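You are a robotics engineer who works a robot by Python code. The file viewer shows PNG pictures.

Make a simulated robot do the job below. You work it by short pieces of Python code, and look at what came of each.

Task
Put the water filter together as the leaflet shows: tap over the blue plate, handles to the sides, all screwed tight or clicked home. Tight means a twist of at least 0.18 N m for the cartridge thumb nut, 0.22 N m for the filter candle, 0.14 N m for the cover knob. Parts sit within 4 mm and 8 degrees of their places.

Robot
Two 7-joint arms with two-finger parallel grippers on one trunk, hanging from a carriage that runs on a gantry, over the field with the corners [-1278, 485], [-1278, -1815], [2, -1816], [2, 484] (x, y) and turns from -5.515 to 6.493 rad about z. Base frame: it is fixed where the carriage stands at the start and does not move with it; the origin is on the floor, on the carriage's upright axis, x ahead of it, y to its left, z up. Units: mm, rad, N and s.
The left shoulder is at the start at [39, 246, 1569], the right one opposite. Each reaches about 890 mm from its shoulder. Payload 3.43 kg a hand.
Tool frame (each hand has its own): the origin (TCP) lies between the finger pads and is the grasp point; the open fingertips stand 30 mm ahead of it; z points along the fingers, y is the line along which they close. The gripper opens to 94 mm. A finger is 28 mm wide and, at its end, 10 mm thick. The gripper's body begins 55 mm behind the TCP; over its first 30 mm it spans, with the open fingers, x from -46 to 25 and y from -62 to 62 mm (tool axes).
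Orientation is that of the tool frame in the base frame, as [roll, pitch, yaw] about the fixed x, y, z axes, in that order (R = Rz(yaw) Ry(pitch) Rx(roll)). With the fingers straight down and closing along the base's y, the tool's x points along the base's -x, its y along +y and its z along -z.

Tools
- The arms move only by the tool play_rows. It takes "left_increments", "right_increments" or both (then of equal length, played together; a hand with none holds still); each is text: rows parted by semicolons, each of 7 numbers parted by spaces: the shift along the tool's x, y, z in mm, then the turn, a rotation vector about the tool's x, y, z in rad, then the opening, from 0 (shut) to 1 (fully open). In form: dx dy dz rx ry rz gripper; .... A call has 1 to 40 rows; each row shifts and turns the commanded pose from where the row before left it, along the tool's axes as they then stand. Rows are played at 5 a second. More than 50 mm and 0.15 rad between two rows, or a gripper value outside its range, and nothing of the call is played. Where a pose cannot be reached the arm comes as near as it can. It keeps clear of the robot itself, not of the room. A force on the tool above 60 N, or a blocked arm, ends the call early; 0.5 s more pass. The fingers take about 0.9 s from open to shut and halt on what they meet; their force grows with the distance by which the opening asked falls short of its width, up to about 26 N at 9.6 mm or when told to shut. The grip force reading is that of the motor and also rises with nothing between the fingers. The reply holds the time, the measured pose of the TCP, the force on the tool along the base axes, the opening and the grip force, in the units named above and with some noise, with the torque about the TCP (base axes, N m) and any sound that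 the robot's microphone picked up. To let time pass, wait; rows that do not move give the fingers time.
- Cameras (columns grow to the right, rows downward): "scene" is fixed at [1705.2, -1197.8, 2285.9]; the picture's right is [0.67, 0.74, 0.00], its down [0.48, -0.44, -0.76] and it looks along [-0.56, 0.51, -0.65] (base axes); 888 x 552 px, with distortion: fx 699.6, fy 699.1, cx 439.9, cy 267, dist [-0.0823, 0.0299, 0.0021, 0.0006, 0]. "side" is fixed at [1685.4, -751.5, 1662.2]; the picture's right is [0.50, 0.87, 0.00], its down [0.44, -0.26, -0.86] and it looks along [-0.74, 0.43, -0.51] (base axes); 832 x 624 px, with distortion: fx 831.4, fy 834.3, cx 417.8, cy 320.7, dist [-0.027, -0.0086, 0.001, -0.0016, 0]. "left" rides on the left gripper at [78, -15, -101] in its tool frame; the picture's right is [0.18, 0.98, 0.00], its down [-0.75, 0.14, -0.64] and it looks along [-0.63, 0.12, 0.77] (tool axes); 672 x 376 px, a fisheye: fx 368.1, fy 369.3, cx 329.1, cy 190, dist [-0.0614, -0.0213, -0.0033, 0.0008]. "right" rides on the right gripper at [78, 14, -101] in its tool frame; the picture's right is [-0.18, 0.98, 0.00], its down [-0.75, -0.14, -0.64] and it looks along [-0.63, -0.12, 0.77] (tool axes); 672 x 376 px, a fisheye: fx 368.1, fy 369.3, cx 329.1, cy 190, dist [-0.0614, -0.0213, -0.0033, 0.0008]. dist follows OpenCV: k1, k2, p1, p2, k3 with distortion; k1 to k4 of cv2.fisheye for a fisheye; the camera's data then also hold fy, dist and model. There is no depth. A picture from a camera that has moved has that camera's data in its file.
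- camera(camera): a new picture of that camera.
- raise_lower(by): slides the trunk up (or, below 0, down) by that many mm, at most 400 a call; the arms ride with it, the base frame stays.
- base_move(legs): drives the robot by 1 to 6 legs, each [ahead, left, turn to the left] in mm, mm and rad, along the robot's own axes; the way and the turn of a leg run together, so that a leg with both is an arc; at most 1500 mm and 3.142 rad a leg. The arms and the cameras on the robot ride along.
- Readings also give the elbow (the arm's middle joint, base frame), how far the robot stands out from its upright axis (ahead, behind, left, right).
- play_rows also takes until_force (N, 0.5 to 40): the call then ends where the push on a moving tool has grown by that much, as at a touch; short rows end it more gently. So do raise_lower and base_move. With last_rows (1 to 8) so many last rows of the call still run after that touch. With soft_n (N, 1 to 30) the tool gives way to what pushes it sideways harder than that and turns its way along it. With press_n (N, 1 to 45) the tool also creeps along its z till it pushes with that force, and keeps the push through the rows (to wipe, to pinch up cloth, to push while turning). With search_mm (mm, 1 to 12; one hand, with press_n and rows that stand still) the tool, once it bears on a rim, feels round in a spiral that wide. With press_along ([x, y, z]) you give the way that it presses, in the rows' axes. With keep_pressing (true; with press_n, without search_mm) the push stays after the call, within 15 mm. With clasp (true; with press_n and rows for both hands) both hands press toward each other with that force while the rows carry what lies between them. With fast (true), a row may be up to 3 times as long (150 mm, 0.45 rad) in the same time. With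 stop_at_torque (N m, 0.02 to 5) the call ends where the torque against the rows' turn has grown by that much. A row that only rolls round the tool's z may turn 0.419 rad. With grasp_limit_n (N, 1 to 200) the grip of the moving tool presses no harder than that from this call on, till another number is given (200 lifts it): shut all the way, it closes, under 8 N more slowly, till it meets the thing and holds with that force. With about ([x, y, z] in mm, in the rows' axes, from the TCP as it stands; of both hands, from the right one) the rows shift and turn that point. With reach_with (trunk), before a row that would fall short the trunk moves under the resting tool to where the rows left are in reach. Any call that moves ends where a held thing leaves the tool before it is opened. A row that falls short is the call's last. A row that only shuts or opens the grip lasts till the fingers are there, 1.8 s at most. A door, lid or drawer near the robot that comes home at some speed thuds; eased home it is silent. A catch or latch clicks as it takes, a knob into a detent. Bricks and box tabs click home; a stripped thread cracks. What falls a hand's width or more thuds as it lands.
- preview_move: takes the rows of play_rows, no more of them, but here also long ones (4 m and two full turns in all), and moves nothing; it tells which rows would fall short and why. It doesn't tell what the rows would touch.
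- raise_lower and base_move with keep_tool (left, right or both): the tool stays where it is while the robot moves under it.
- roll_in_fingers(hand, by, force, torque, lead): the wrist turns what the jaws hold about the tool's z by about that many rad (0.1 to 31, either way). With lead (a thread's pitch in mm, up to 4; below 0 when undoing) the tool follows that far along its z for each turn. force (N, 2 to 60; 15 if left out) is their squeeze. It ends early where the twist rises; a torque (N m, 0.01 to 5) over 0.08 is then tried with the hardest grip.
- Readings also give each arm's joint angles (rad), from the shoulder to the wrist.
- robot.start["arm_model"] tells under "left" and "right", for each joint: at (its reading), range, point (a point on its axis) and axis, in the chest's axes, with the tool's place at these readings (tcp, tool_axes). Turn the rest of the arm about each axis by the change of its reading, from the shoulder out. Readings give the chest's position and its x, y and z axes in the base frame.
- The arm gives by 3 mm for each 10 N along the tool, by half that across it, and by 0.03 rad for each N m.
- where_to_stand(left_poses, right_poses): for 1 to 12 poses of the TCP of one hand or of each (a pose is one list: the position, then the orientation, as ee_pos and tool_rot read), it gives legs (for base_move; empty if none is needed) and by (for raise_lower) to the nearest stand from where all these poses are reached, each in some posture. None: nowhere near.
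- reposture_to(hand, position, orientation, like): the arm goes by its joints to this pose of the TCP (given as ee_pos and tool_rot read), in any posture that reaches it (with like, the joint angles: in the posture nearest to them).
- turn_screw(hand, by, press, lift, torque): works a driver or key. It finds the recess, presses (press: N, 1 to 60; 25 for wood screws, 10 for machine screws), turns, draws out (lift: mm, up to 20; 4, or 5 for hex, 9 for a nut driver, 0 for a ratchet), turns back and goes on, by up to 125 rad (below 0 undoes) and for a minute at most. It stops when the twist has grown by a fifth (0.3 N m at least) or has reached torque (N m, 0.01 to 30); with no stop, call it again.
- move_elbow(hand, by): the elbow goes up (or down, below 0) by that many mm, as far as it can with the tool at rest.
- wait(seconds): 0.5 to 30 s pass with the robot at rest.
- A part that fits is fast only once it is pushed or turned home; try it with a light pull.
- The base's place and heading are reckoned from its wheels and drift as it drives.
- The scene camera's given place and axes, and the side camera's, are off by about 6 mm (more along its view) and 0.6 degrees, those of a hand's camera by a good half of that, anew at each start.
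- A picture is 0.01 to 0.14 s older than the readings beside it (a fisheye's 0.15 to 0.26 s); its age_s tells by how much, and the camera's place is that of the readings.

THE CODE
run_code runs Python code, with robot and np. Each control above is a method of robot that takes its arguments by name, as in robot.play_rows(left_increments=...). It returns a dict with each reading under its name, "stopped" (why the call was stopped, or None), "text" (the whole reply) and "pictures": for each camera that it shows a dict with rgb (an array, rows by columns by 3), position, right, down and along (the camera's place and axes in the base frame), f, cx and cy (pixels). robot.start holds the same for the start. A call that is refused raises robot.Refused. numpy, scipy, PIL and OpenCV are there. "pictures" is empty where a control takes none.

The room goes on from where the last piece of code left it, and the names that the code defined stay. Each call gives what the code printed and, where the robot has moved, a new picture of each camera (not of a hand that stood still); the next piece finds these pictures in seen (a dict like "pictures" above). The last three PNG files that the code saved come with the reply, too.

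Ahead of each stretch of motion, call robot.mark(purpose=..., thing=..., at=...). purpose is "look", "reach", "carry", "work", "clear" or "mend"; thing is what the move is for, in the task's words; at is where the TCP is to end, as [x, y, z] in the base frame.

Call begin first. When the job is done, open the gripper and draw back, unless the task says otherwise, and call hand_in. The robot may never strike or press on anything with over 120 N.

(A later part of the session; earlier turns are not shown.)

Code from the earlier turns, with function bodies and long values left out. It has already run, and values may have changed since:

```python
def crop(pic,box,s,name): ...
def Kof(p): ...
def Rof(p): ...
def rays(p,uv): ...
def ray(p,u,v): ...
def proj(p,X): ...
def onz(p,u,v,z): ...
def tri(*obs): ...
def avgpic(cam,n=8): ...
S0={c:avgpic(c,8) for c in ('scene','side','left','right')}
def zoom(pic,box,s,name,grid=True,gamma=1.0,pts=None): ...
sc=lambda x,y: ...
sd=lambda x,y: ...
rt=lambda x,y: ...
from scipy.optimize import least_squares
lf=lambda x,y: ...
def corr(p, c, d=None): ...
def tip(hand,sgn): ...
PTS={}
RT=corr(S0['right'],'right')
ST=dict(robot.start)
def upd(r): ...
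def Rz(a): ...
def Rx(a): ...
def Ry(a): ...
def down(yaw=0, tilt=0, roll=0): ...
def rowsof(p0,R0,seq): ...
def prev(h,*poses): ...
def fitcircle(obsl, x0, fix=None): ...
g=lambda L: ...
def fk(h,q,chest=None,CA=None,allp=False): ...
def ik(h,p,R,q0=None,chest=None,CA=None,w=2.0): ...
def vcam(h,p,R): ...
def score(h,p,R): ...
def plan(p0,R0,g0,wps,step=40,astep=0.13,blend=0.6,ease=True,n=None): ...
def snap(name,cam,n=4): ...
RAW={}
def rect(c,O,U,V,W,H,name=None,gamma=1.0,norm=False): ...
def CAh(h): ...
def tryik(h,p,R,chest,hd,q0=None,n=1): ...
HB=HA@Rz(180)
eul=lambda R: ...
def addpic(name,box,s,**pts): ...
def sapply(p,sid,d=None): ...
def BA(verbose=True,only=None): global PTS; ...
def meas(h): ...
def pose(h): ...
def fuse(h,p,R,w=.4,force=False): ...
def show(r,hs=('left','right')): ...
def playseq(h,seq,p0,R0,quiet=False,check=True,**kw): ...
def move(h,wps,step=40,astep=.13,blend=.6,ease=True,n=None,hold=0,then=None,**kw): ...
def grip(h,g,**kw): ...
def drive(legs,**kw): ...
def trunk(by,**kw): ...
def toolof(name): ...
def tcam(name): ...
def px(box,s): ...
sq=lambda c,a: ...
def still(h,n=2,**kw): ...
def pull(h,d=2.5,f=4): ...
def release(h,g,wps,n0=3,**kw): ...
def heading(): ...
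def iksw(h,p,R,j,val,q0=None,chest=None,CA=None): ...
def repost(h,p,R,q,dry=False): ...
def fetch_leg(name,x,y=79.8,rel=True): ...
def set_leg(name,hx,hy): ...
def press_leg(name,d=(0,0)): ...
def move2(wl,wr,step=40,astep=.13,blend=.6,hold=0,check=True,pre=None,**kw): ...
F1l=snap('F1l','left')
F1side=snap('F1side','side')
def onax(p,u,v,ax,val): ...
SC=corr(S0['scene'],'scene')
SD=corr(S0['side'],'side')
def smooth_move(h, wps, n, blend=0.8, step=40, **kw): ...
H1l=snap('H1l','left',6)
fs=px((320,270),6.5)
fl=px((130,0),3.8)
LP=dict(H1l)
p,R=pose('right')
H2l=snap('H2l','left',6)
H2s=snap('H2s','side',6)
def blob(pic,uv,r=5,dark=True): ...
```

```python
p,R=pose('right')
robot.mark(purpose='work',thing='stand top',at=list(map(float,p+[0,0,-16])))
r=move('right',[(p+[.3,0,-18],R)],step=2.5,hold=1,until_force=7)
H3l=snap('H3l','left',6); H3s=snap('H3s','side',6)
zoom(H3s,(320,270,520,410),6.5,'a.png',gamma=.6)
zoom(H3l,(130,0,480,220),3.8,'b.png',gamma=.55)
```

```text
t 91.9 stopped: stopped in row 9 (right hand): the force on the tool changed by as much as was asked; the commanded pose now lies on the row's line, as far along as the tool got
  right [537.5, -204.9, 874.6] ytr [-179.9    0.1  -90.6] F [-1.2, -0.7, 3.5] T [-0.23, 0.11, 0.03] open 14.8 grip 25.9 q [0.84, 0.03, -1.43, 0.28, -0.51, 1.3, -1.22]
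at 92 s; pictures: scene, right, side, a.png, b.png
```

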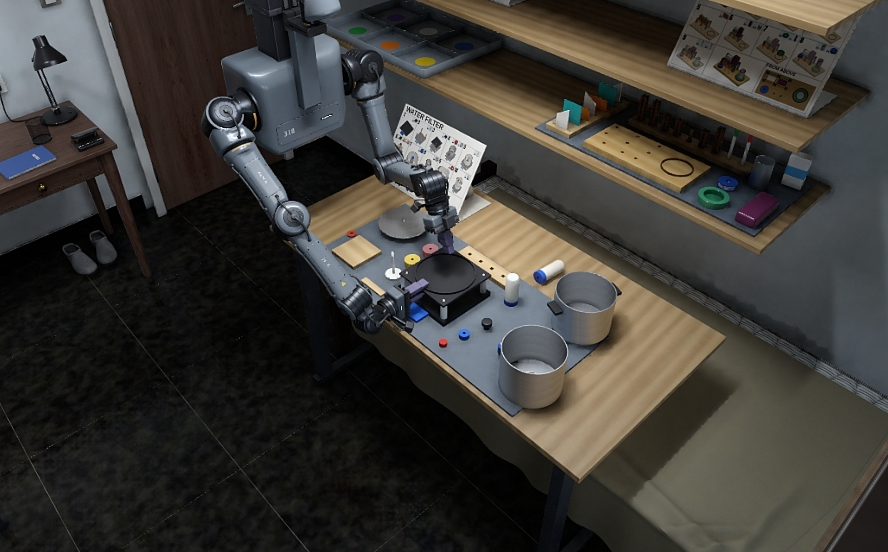

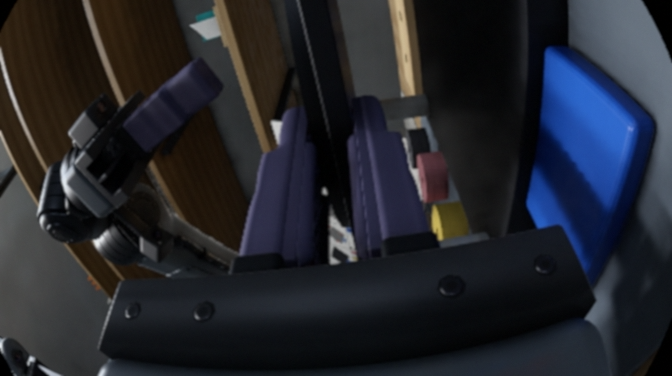

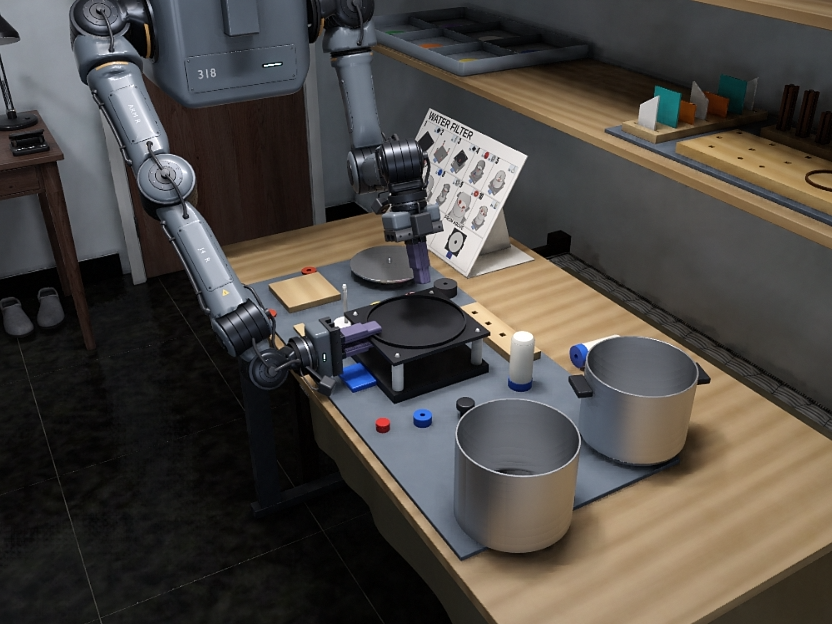

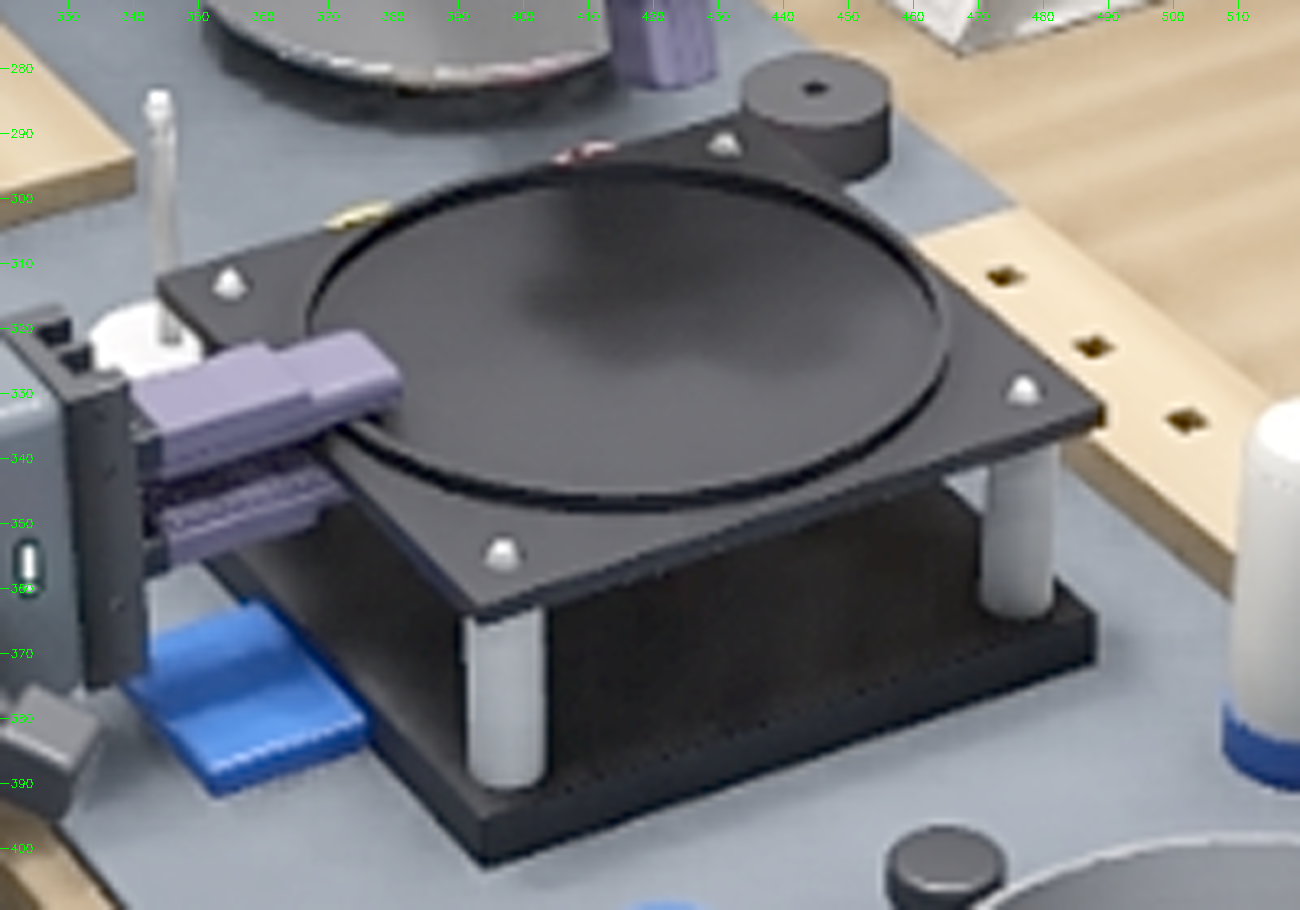

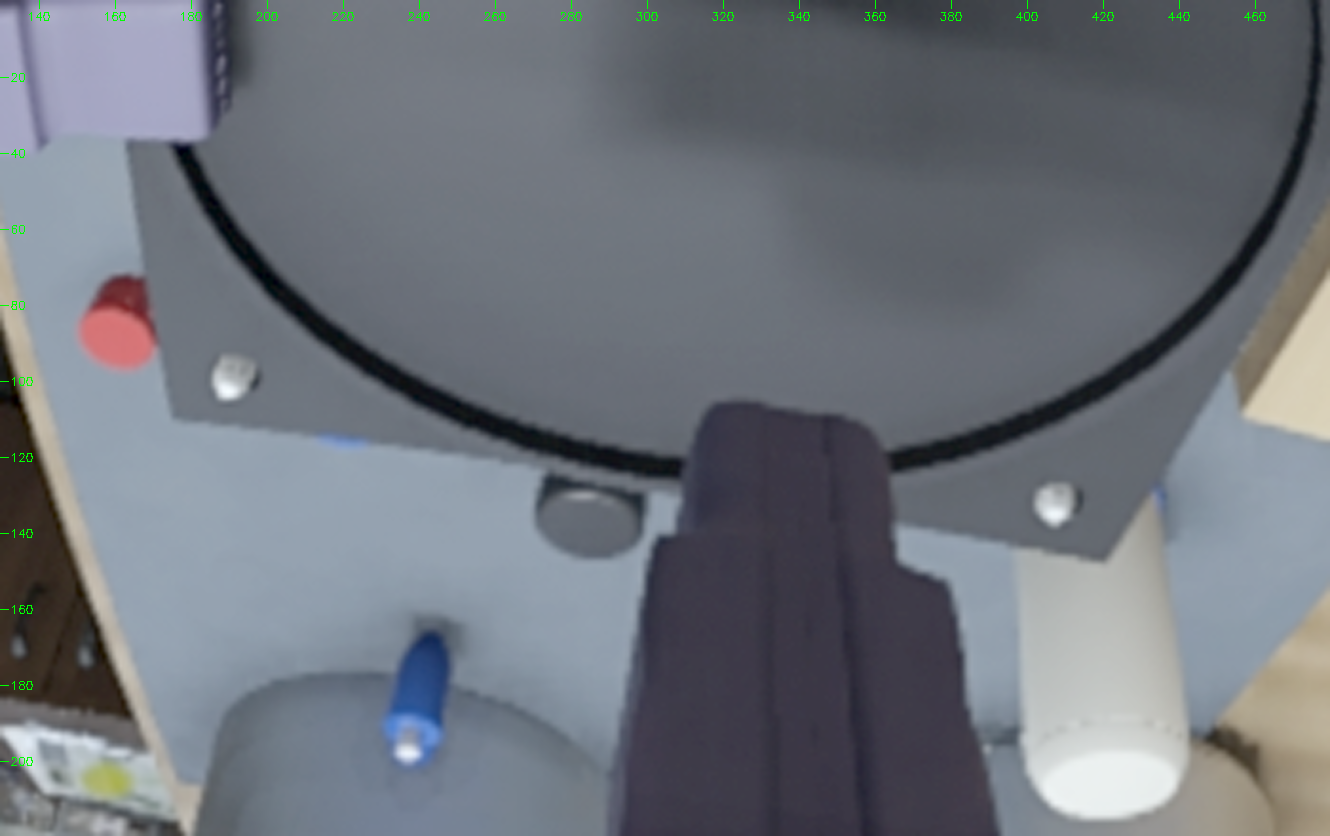

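```python
robot.mark(purpose='work',thing='stand top',at=[540,-99,903])
r=move('left',[((540,-99,914),down(0,3))],step=25,quiet=True)
r=move('left',[((540,-99,892),down(0,3))],step=3,until_force=25)
show(r,('right',))
H4s=snap('H4s','side',6); zoom(H4s,(320,270,520,410),6.5,'a.png',gamma=.6)
```

```text
t 95.3 stopped: stopped in row 8 (left hand): the force on the tool changed by as much as was asked; the commanded pose now lies on the row's line, as far along as the tool got
  left [540.2, -99.0, 907.0] ytr [ 0.   2.6 -0. ] F [1.4, -0.9, 3.0] T [-0.02, 0.0, 0.02] open 0.0 grip 21.0 q [0.35, -0.08, -0.2, 1.45, -0.09, -1.76, 0.3]
t 95.3 stopped: stopped in row 8 (left hand): the force on the tool changed by as much as was asked; the commanded pose now lies on the row's line, as far along as the tool got
  right [537.7, -205.0, 874.6] ytr [179.9  -0.1 -90.5] F [-1.4, 0.3, 3.8] T [-0.36, 0.15, 0.01] open 14.8 grip 25.6 q [0.84, 0.04, -1.42, 0.29, -0.52, 1.29, -1.23]
at 95 s; pictures: scene, left, side, a.png
```

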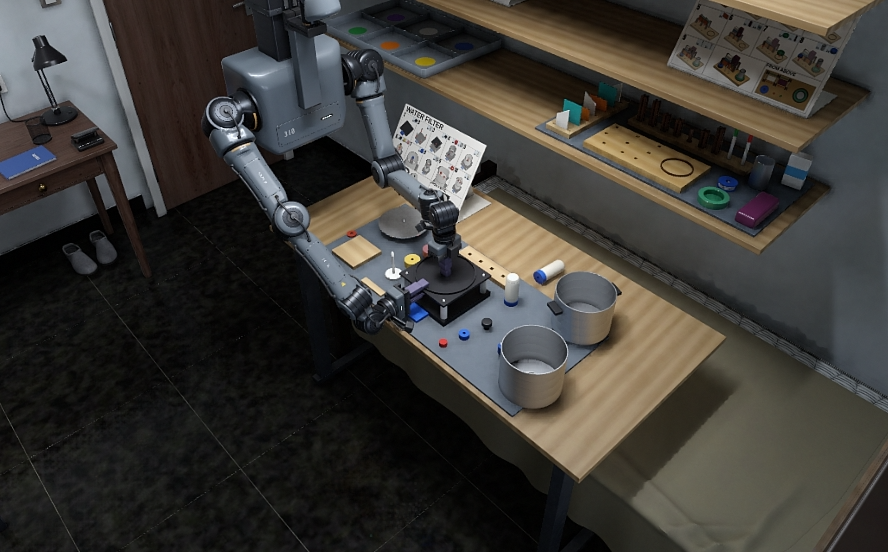

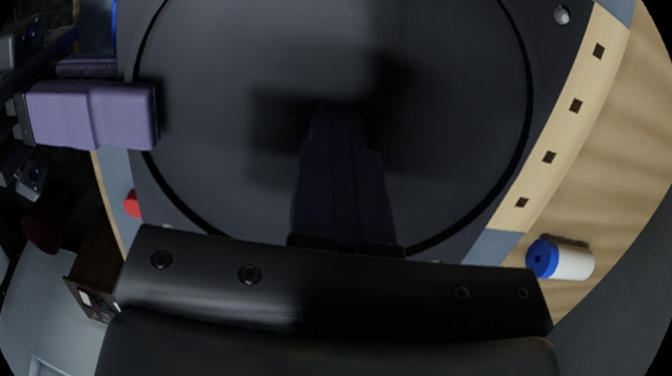

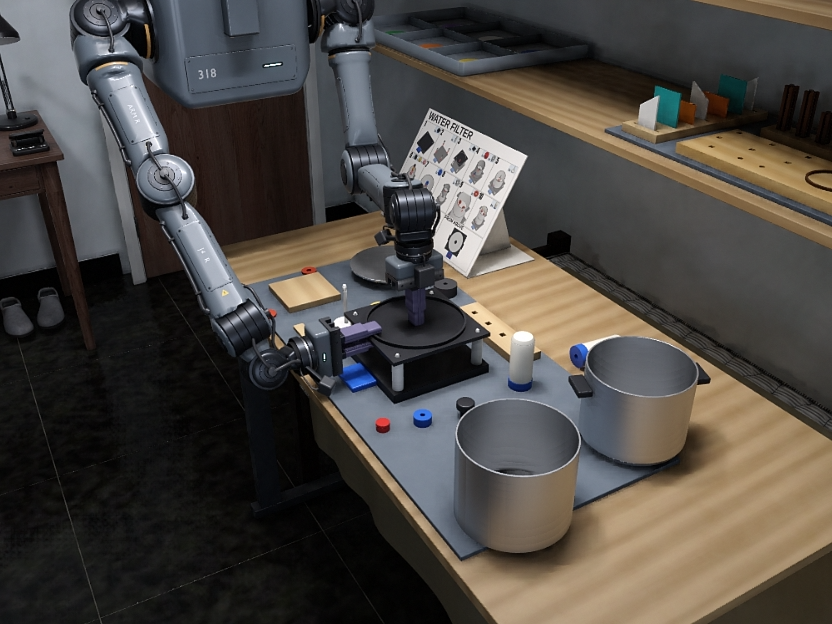

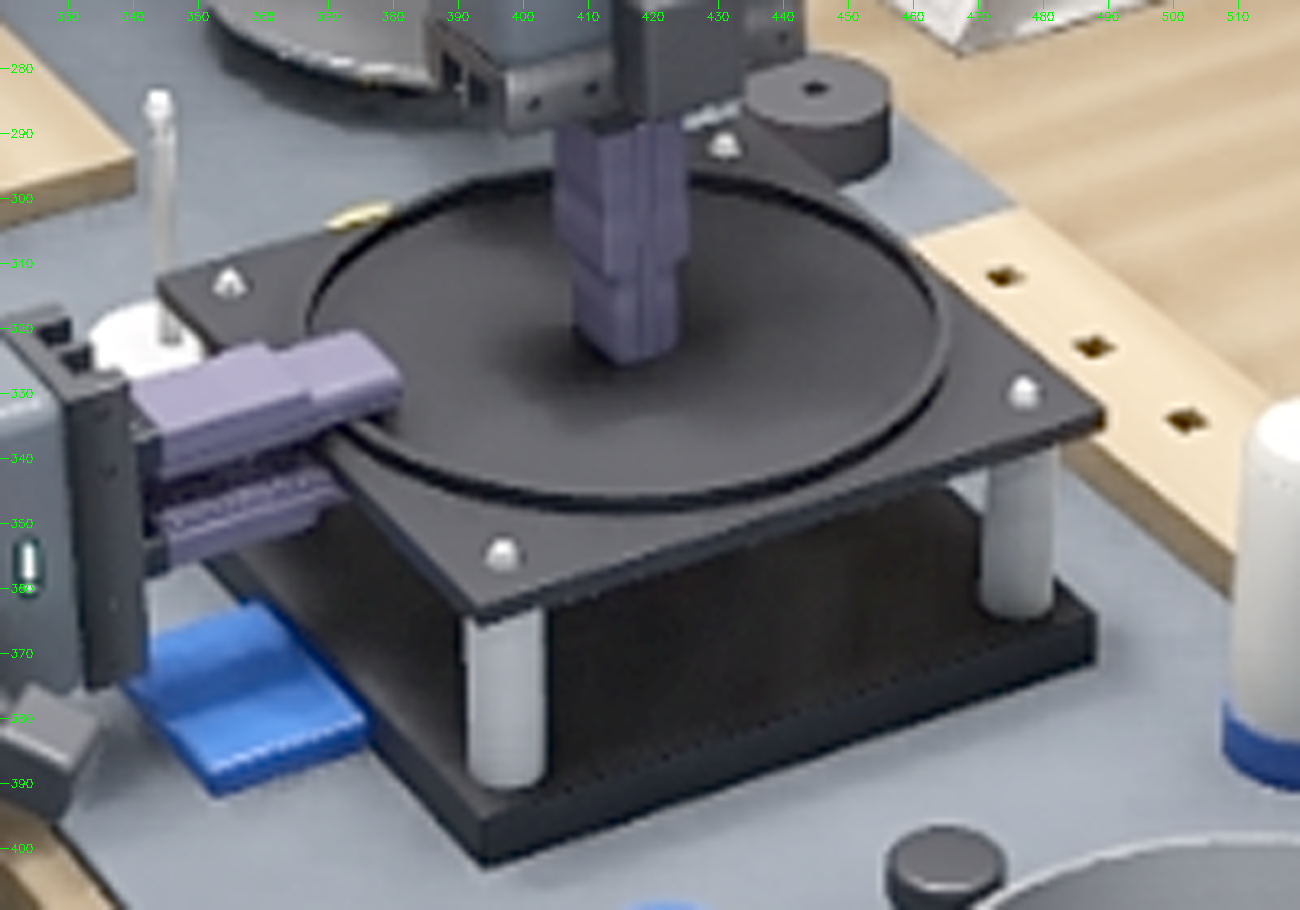

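```python
r=grip('right',0.3,quiet=True)
r=still('left',6,press_n=40)
```

```text
t 98.7 stopped: None
  left [540.4, -99.0, 906.6] ytr [ 0.  2. -0.] F [-14.0, -0.1, 38.9] T [-0.02, 0.9, 0.02] open 0.0 grip 20.7 q [0.35, -0.09, -0.19, 1.44, -0.09, -1.77, 0.3]
  > left_mean force: [-10.99, 0.35, 31.67]
  > right_mean force: [0.16, -0.07, -0.09]
at 99 s; pictures: scene, right, side
```

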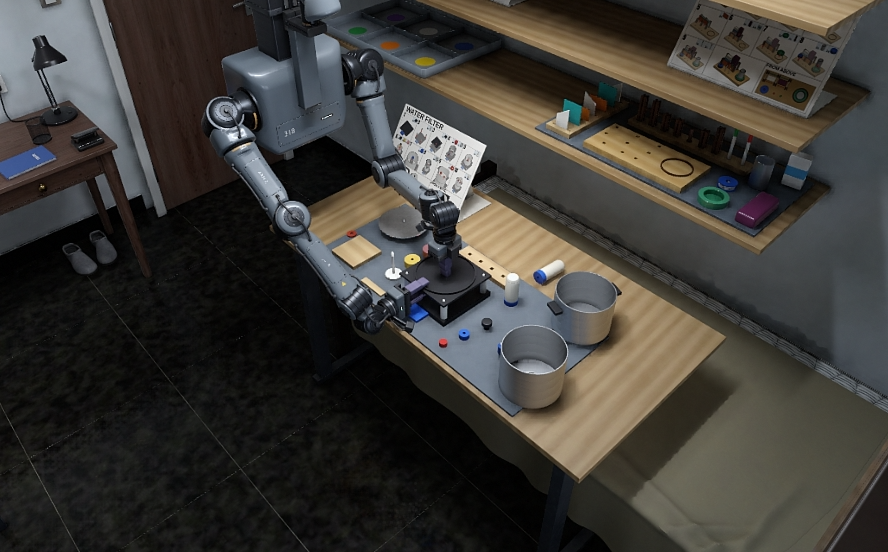

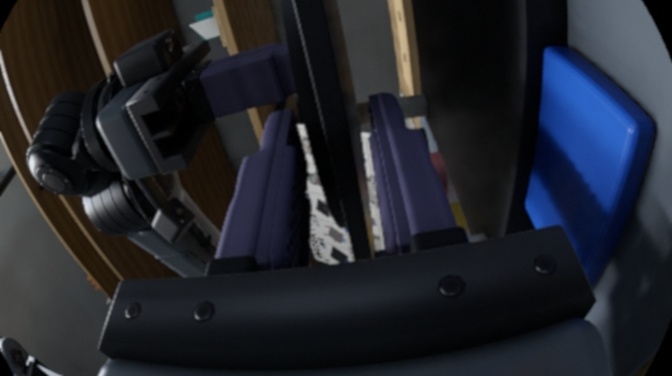

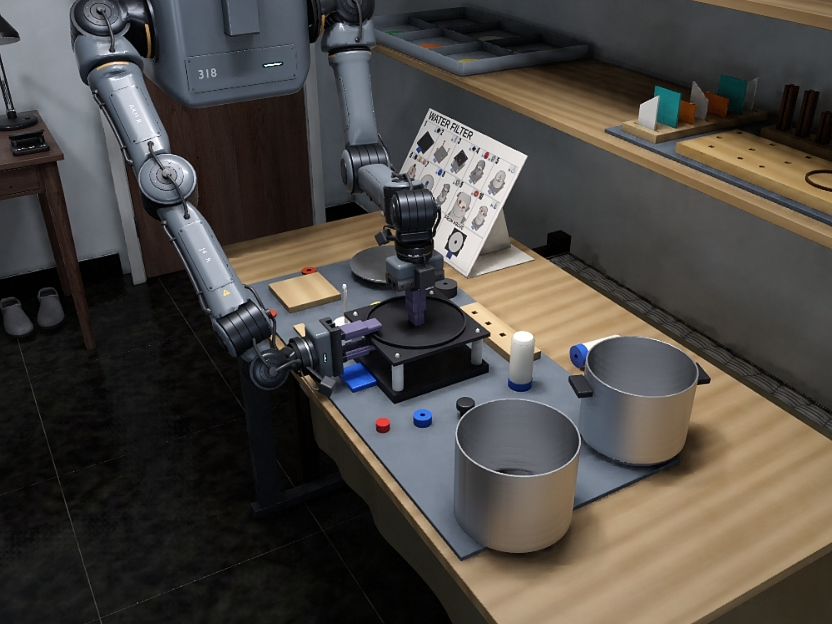

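```python
print(onz(SC,113,143,750),onz(SC,70,103,750))
robot.mark(purpose='clear',thing='stand top',at=[400,-420,950])
pl,Rl=pose('left');pr_,Rr=pose('right')
RL1=Ry(-25)@down(-90)
r=move2([(pl+[0,0,45],down(-10,10)),((700,-135,1000),RL1,0.5)],[(pr_+[0,-70,0],HB),((400,-420,950),HB)],blend=.5)
I1=snap('I1','left')
robot.mark(purpose='reach',thing='lower tank',at=[875,-165,892])
r=drive([[0,0,-np.radians(65)]],keep_tool='left')
I2=snap('I2','left')
```

```text
[-1171.1  -469.9   750. ] [-1691.6  -471.1   750. ]
t 102.7 stopped: None
  left [699.2, -135.1, 984.9] ytr [-90.2   0.1  25.9] F [-0.6, -0.2, -0.1] T [0.02, -0.01, 0.0] open 47.3 grip 0.1 q [0.8, 0.04, -0.42, 1.04, -0.65, -1.29, -0.56]
  right [399.4, -418.9, 950.6] ytr [179.9  -0.1 -89.6] F [0.6, 0.4, 0.9] T [0.03, -0.03, -0.01] open 27.8 grip 0.0 q [0.32, 0.83, -0.7, 1.39, -1.06, 0.93, -1.49]
t 112.4 stopped: None
  left [699.7, -138.2, 985.0] ytr [-90.3   0.1  25.9] F [0.3, 0.2, 0.3] T [0.03, 0.0, -0.03] open 47.3 grip 0.1 q [0.3, 0.06, 1.56, 1.96, -1.07, -1.67, -1.01]
  right [-5.1, -673.7, 949.6] ytr [114.7  -0.1 -89.8] F [0.4, 0.5, -0.7] T [0.03, 0.02, 0.02] open 27.8 grip 0.1 q [0.32, 0.83, -0.7, 1.38, -1.05, 0.93, -1.49]
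[0.7, -228.8, -1.136] [-0.6, -231.2, 1347.9]
at 112 s; pictures: scene, right, left, side
```

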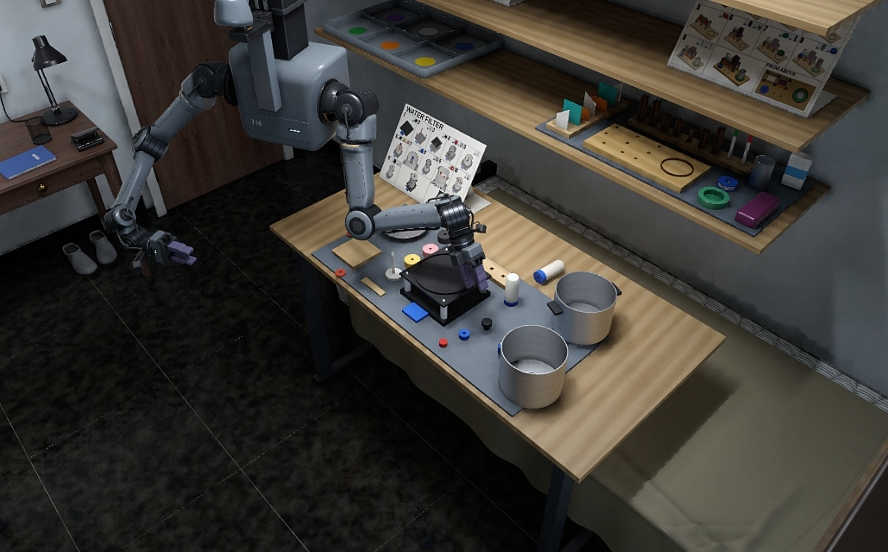

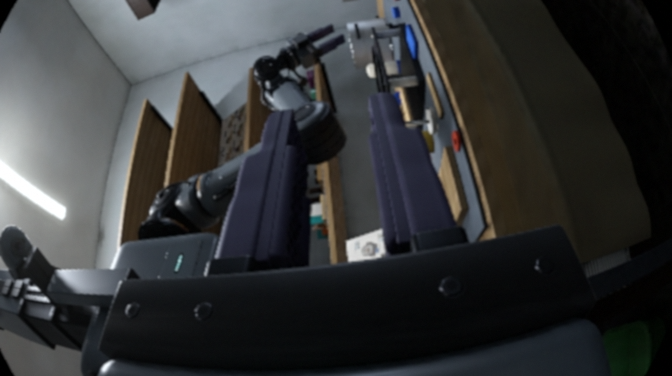

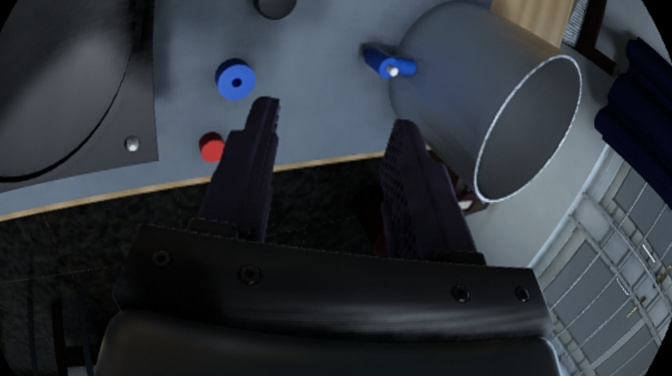

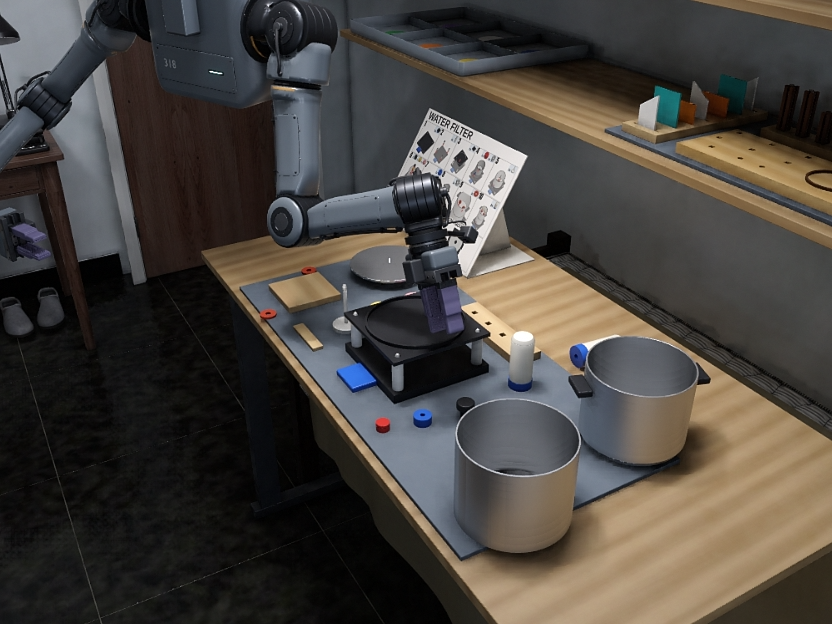

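```python
zoom(I2,(336,0,672,230),4,'a.png',gamma=.7)
zoom(I1,(336,0,672,230),4,'b.png',gamma=.7)
for c in (I1,I2):
    print(c['position'],onz(c,*blob(c,proj(c,PTS['bluenut'])[0],7),805.3),onz(c,*blob(c,proj(c,[625.3,-181.9,878])[0],12,False),878))
```

```text
[ 641.3  -54.8 1072. ] [ 712.6 -182.6  805.3] [ 626.4 -183.6  878. ]
[ 642.3  -57.6 1070.6] [ 712.7 -182.8  805.3] [ 626.9 -183.7  878. ]
at 112 s; pictures: a.png, b.png
```

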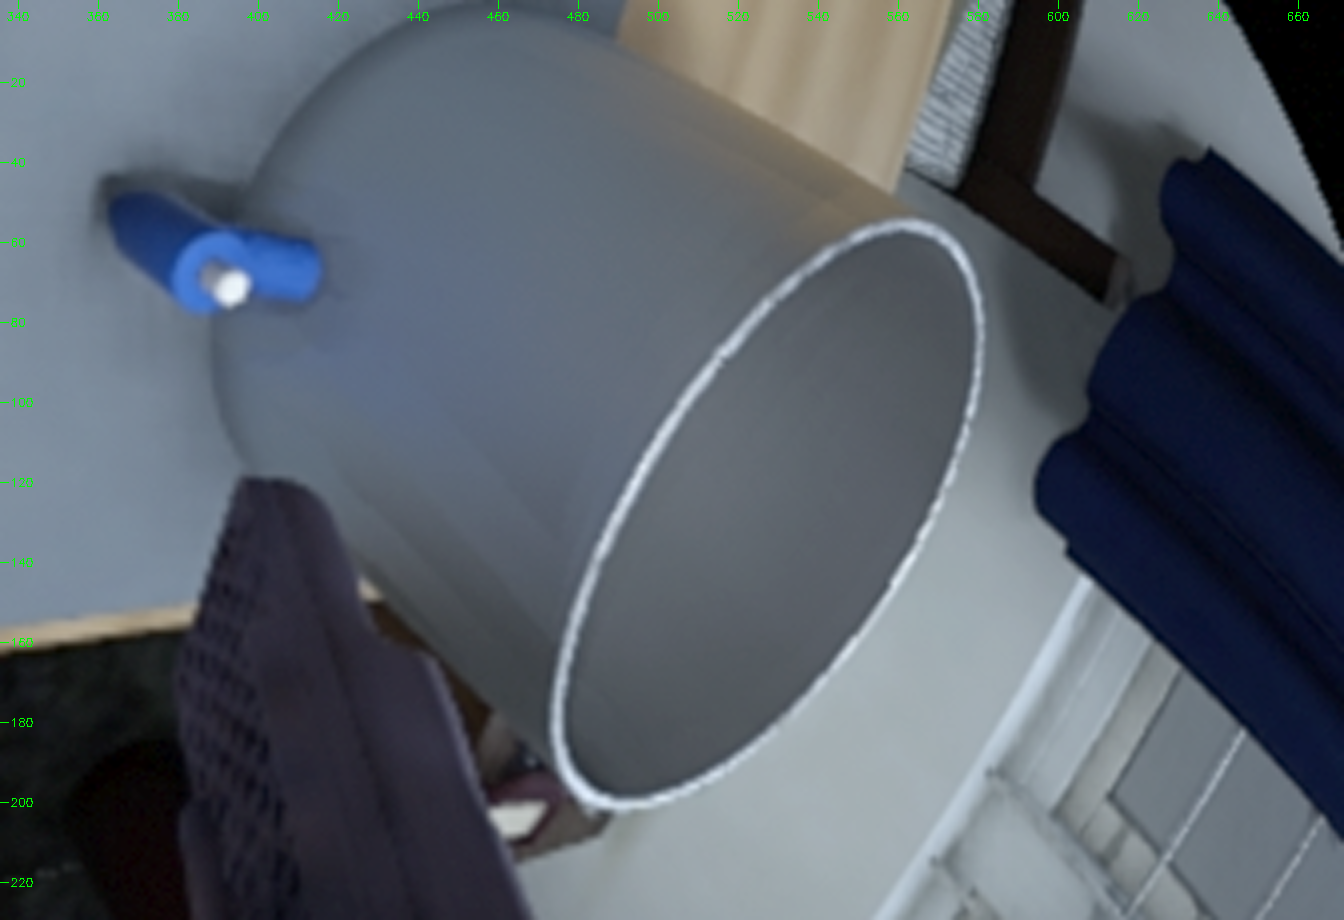

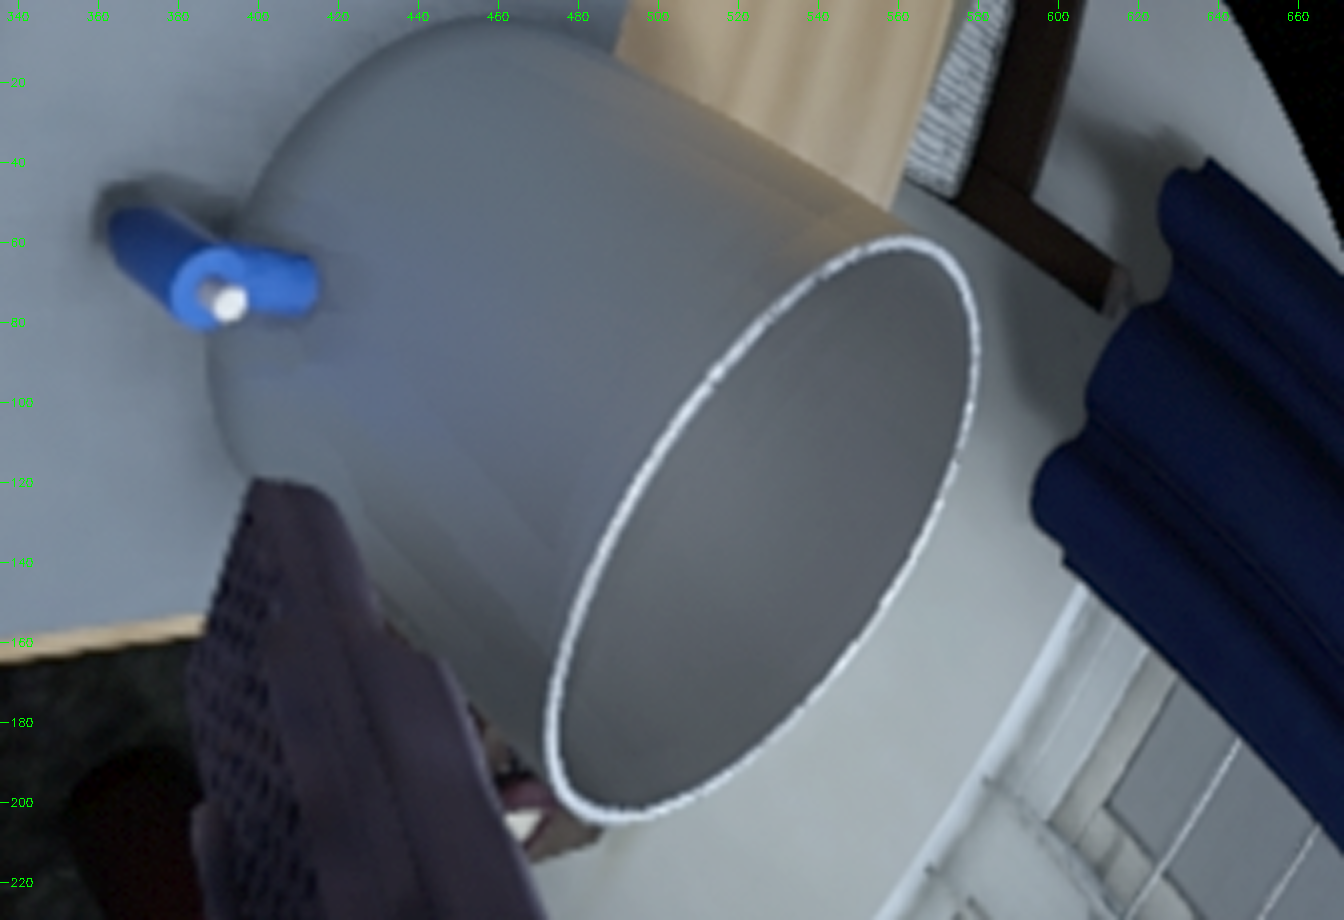

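```python
from scipy.ndimage import map_coordinates
def circ(x,n=72,a0=0,a1=360):
    a=np.radians(np.linspace(a0,a1,n,endpoint=(a1-a0<360))); return np.c_[x[0]+x[3]*np.cos(a),x[1]+x[3]*np.sin(a),np.full(n,x[2])]
def ridge(pic,x,w=4,a0=0,a1=360,n=72,mode='bright',thr=12):
    X=circ(x,n,a0,a1); uv=proj(pic,X); t=np.gradient(uv,axis=0); t/=np.linalg.norm(t,axis=1,keepdims=True); nn=np.c_[-t[:,1],t[:,0]]
    g=pic['rgb'].astype(float).mean(2); s=np.arange(-w-3,w+3.01,.25); out=[]
    for p,d in zip(uv,nn):
        q=p+s[:,None]*d
        if q.min()<1 or q[:,0].max()>g.shape[1]-2 or q[:,1].max()>g.shape[0]-2: continue
        v=map_coordinates(g,[q[:,1],q[:,0]],order=3,prefilter=False)
        if mode=='bright': sc_=v[12:-12]-np.maximum(v[:-24],v[24:])
        else: sc_=np.abs(v[14:-10]-v[10:-14])
        i=np.argmax(sc_)
        if sc_[i]>thr: out.append(q[12+i])
    return np.array(out)
def rimfit(pics,x,fix=None,w=4,**kw):
    x=np.array(x,float)
    for it in range(3):
        O=[(p,ridge(p,x,w if it==0 else 2.5,**kw)) for p in pics]
        def res(x):
            r=[]
            for p,uv in O:
                C=proj(p,circ(x,720)); d=uv[:,None]-C[None]; i=np.argmin((d**2).sum(2),1)
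                t=C[(i+1)%720]-C[i-1]; t/=np.linalg.norm(t,axis=1,keepdims=True); e=uv-C[i]
                r+=list(e[:,0]*t[:,1]-e[:,1]*t[:,0])
            if fix:
                for i,v in fix.items(): r.append((x[i]-v)*10)
            return np.array(r)
        s=least_squares(res,x,loss='soft_l1',f_scale=.5); x=s.x
    print('rim',x,'n',[len(o[1]) for o in O],'med',np.round(np.median(np.abs(s.fun)),2))
    return x
SD=corr(S0['side'],'side'); SC=corr(S0['scene'],'scene')
rimfit([SD,SC],[961,-172.6,931,86]); LOW=rimfit([I2,SD,SC],[961,-172.6,931,86],w=6); rimfit([I2],LOW,fix={3:LOW[3]})
UP=rimfit([SD,SC],[914,104,929,86])
f=px((336,0),4); fl=px((130,0),3.8)
tp,e=tri((I2,*f(231,287)),(LP,*fl(407,750)),(corr(RAW['B0'],'left'),90+293/4.5-.5,942/4.5-.5),(RT,*rt(449,821))); print(tp,e,np.degrees(np.arctan2(tp[1]-LOW[1],tp[0]-LOW[0])),np.hypot(*(tp-LOW[:3])[:2]))
print(onz(I2,*f(231,287),tp[2]))
```

```text
rim [ 959.5 -172.6  930.    86.3] n [72, 72] med 0.25
rim [ 959.2 -172.3  929.6   85.9] n [68, 72, 72] med 0.25
rim [ 961.2 -173.1  928.4   85.9] n [68] med 0.22
rim [910.9 104.5 928.3  87.3] n [65, 43] med 0.26
[ 834.  -159.1  842.4] [1.5 0.9 1.4 0.9] 173.9856470201609 125.8193259163905
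[ 836.  -159.3  842.4]
at 112 s; pictures: none, as the robot has not moved
```

```python
PC=np.array([960.,-172.6]); AC=np.array([542.3,-98.9])
def rimpose(c,ang,z,r=86,side=-1):
    a=np.radians(ang); return np.array([c[0]+r*np.cos(a),c[1]+r*np.sin(a),z]),down(ang-180+90*side)
g=rimpose(PC,174,895); print(g[0])
W=[rimpose(PC,174,975),g]
W+=[rimpose(PC+(AC-PC)*t,174+96*t,895) for t in(.25,.5,.75,1)]+[rimpose(AC,270,853)]
prev('left',*W)
q=np.array(ST['left_joint angles'])
for p,R in W:
    q,e=ik('left',p,R,q); print(p,np.round(q,2).tolist(),round(e,1),fk('left',q,allp=True)[2][3])
```

```text
[ 874.5 -163.6  895. ]
left hand would fall short: row 5, 6, 7 (row 5: the arm would meet the robot's body; short by 24.0 mm and 0.14 rad; another posture of the arm reaches the last pose; with reach_with the robot looks for a place from which the rows are in reach)
[ 874.5 -163.6  975. ] [0.47, 0.88, 1.05, 0.65, -0.85, -1.63, -0.93] 0.0 [ 534.5 -140.3 1179.9]
[ 874.5 -163.6  895. ] [0.44, 0.87, 0.91, 0.46, -0.52, -1.38, -1.19] 0.0 [ 532.7 -141.4 1176.5]
[ 773.8 -180.8  895. ] [0.23, 0.39, 1.15, 1.28, -0.32, -1.74, -0.98] 0.0 [ 415.5 -172.5 1056.8]
[ 687.2 -193.3  895. ] [0.1, 0.15, 1.08, 1.66, -0.05, -1.84, -0.74] 0.0 [ 331.2 -173.2 1020.3]
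[ 611.7 -195.9  895. ] [-0.06, -0.01, 0.99, 1.9, 0.15, -1.87, -0.42] 0.0 [ 260.8 -151.9 1008.6]
[ 542.3 -184.9  895. ] [-0.27, -0.09, 0.83, 2.09, 0.48, -1.88, -0.15] 0.0 [ 203.3 -103.1 1015.2]
[ 542.3 -184.9  853. ] [-0.27, -0.09, 0.78, 1.98, 0.69, -1.77, -0.32] 0.0 [ 204.5 -105.  1014.8]
at 112 s; pictures: scene, side
```

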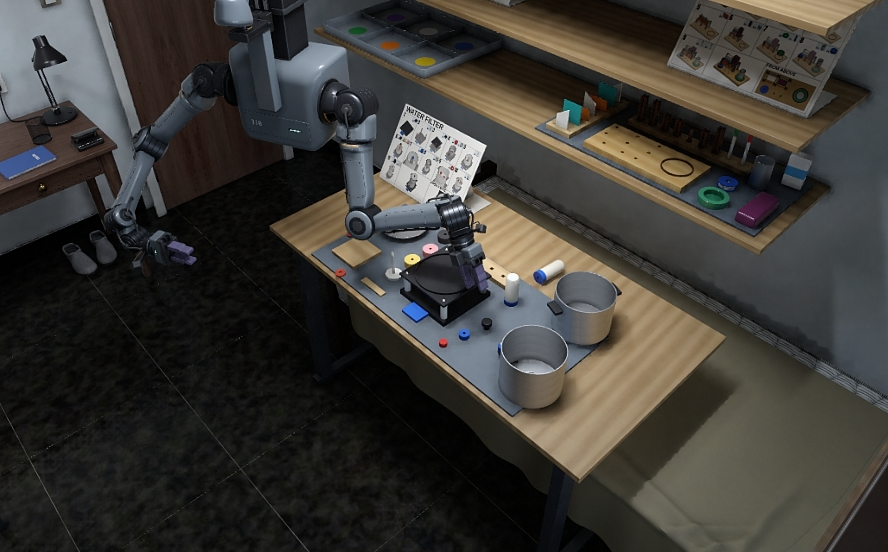

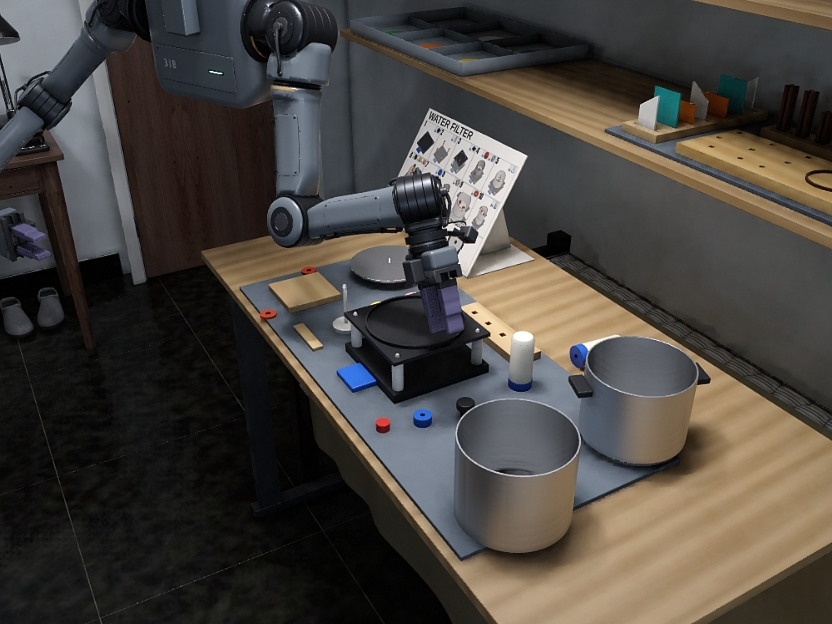

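```python
W=[rimpose(PC,174,975),g]+[rimpose(PC+(AC-PC)*t,174+96*t,z) for t,z in((.25,870),(.5,850),(.75,838),(1,828))]+[rimpose(AC,270,803)]
r=prev('left',*W)
assert 'every' in r['text']
r=move('left',[rimpose(PC,174,978)+(0.42,),rimpose(PC,174,945)],blend=.5)
J1=snap('J1','left')
zoom(J1,(150,0,672,280),2.6,'a.png',gamma=.7,pts=proj(J1,circ([*PC,929.5,86])))
```

```text
every row is in reach
t 114.3 stopped: None
  left [874.7, -165.2, 945.0] ytr [-96.1   0.2   0.1] F [1.3, -0.2, 0.4] T [0.06, 0.03, 0.05] open 40.5 grip 0.0 q [0.43, 0.85, 1.01, 0.64, -0.68, -1.56, -1.08]
at 114 s; pictures: scene, left, side, a.png
```

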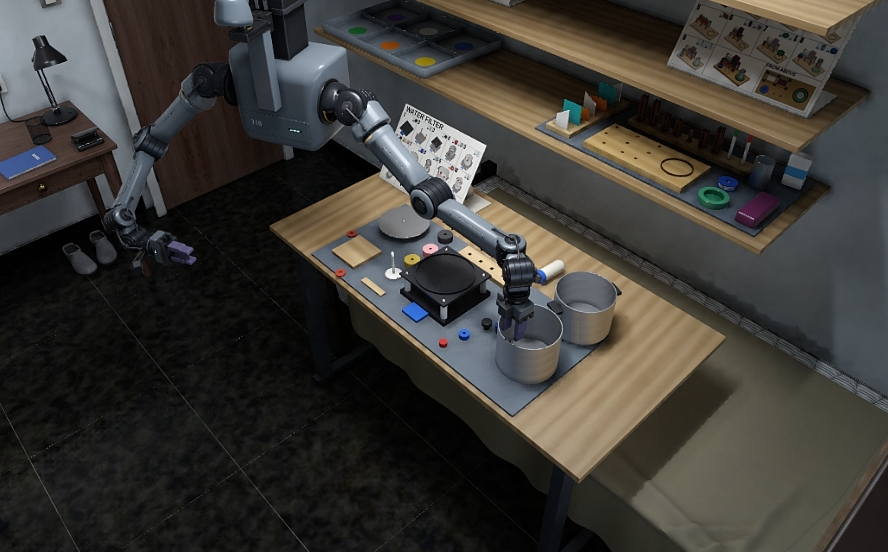

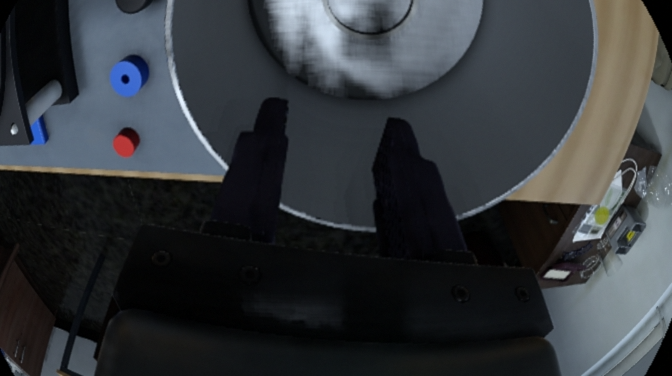

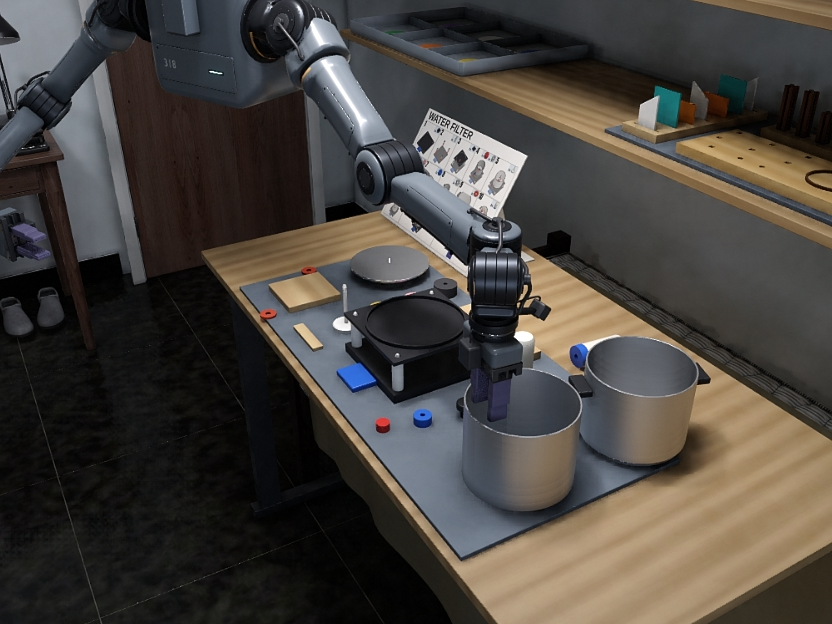

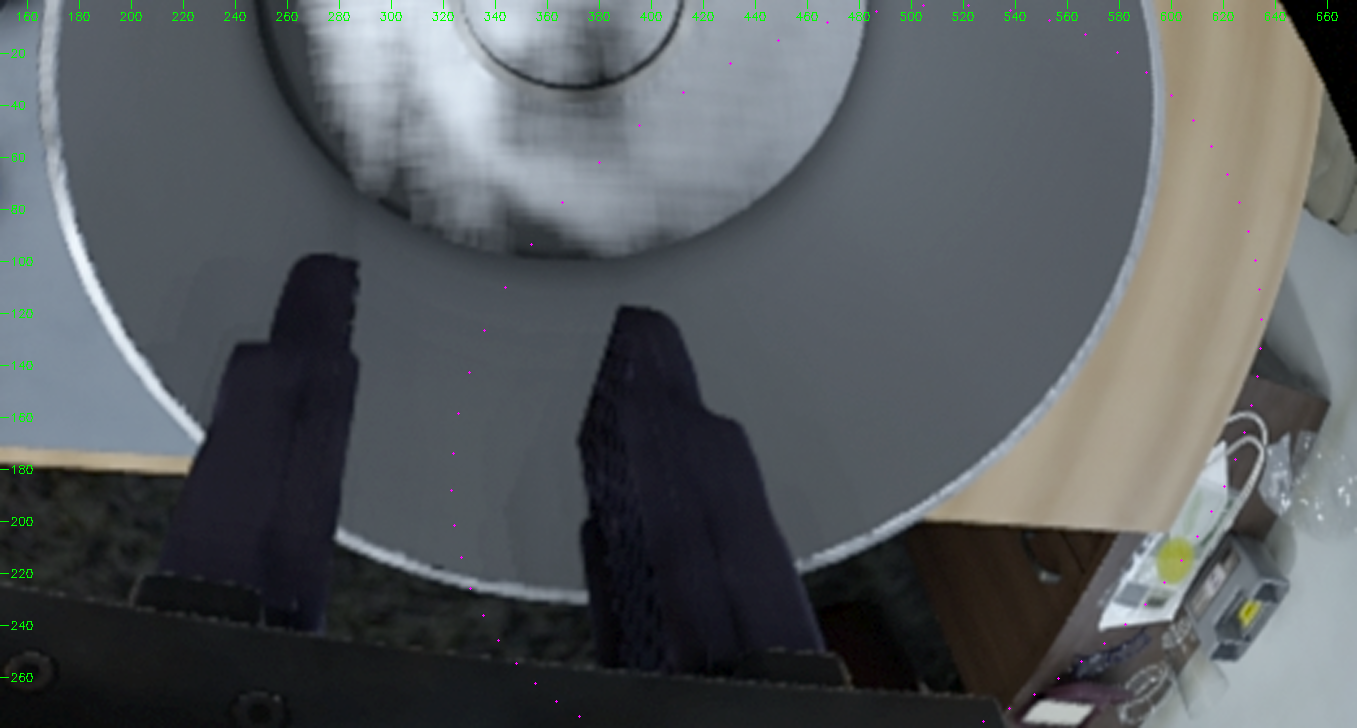

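```python
print(r['text'][-400:])
J1s=snap('J1s','side',6); J1c=snap('J1c','scene',6); J1=snap('J1','left')
f=px((150,0),2.6)
x,e=fitcircle([(J1,[f(48,60),f(90,290),f(190,425),f(400,563),f(570,597),f(900,528),f(1100,330),f(1158,80)])],[895,-115,929.5,86],fix={2:929.5}); print(x,e)
LOW2=rimfit([J1,J1s,J1c],x,w=5); rimfit([J1],LOW2,fix={3:86})
zoom(J1s,(420,320,620,520),5.5,'a.png',gamma=.7,pts=proj(J1s,circ(LOW2)))
zoom(J1c,(455,280,585,400),9,'b.png',gamma=.7)
zoom(J1,(0,0,336,200),4,'c.png',gamma=.7)
```

```text
1.491]
right_elbow: [-380.6, -557.2, 1126.8]
left joints allow a turn about the tool's z of: [2.269, -5.585]
trunk travel left (down, up): [-501.0, 280.0]
robot x, y, heading: [0.7, -228.8, -1.136]
stands out: [505.0, 94.0, 877.0, 563.0]
chest position: [-0.6, -231.2, 1347.9]
chest axes: [[0.4192, -0.9079, 0.0001], [0.9079, 0.4192, 0.0001], [-0.0001, 0.0, 1.0]]
stops so far: 1, the hardest at 68 N
[ 899.5 -118.9  929.5   84.7] 0.3427309620474272
rim [ 899.  -117.8  930.    84.5] n [32, 55, 55] med 0.5
rim [ 899.8 -118.9  927.5   86. ] n [30] med 0.32
at 114 s; pictures: a.png, b.png, c.png
```

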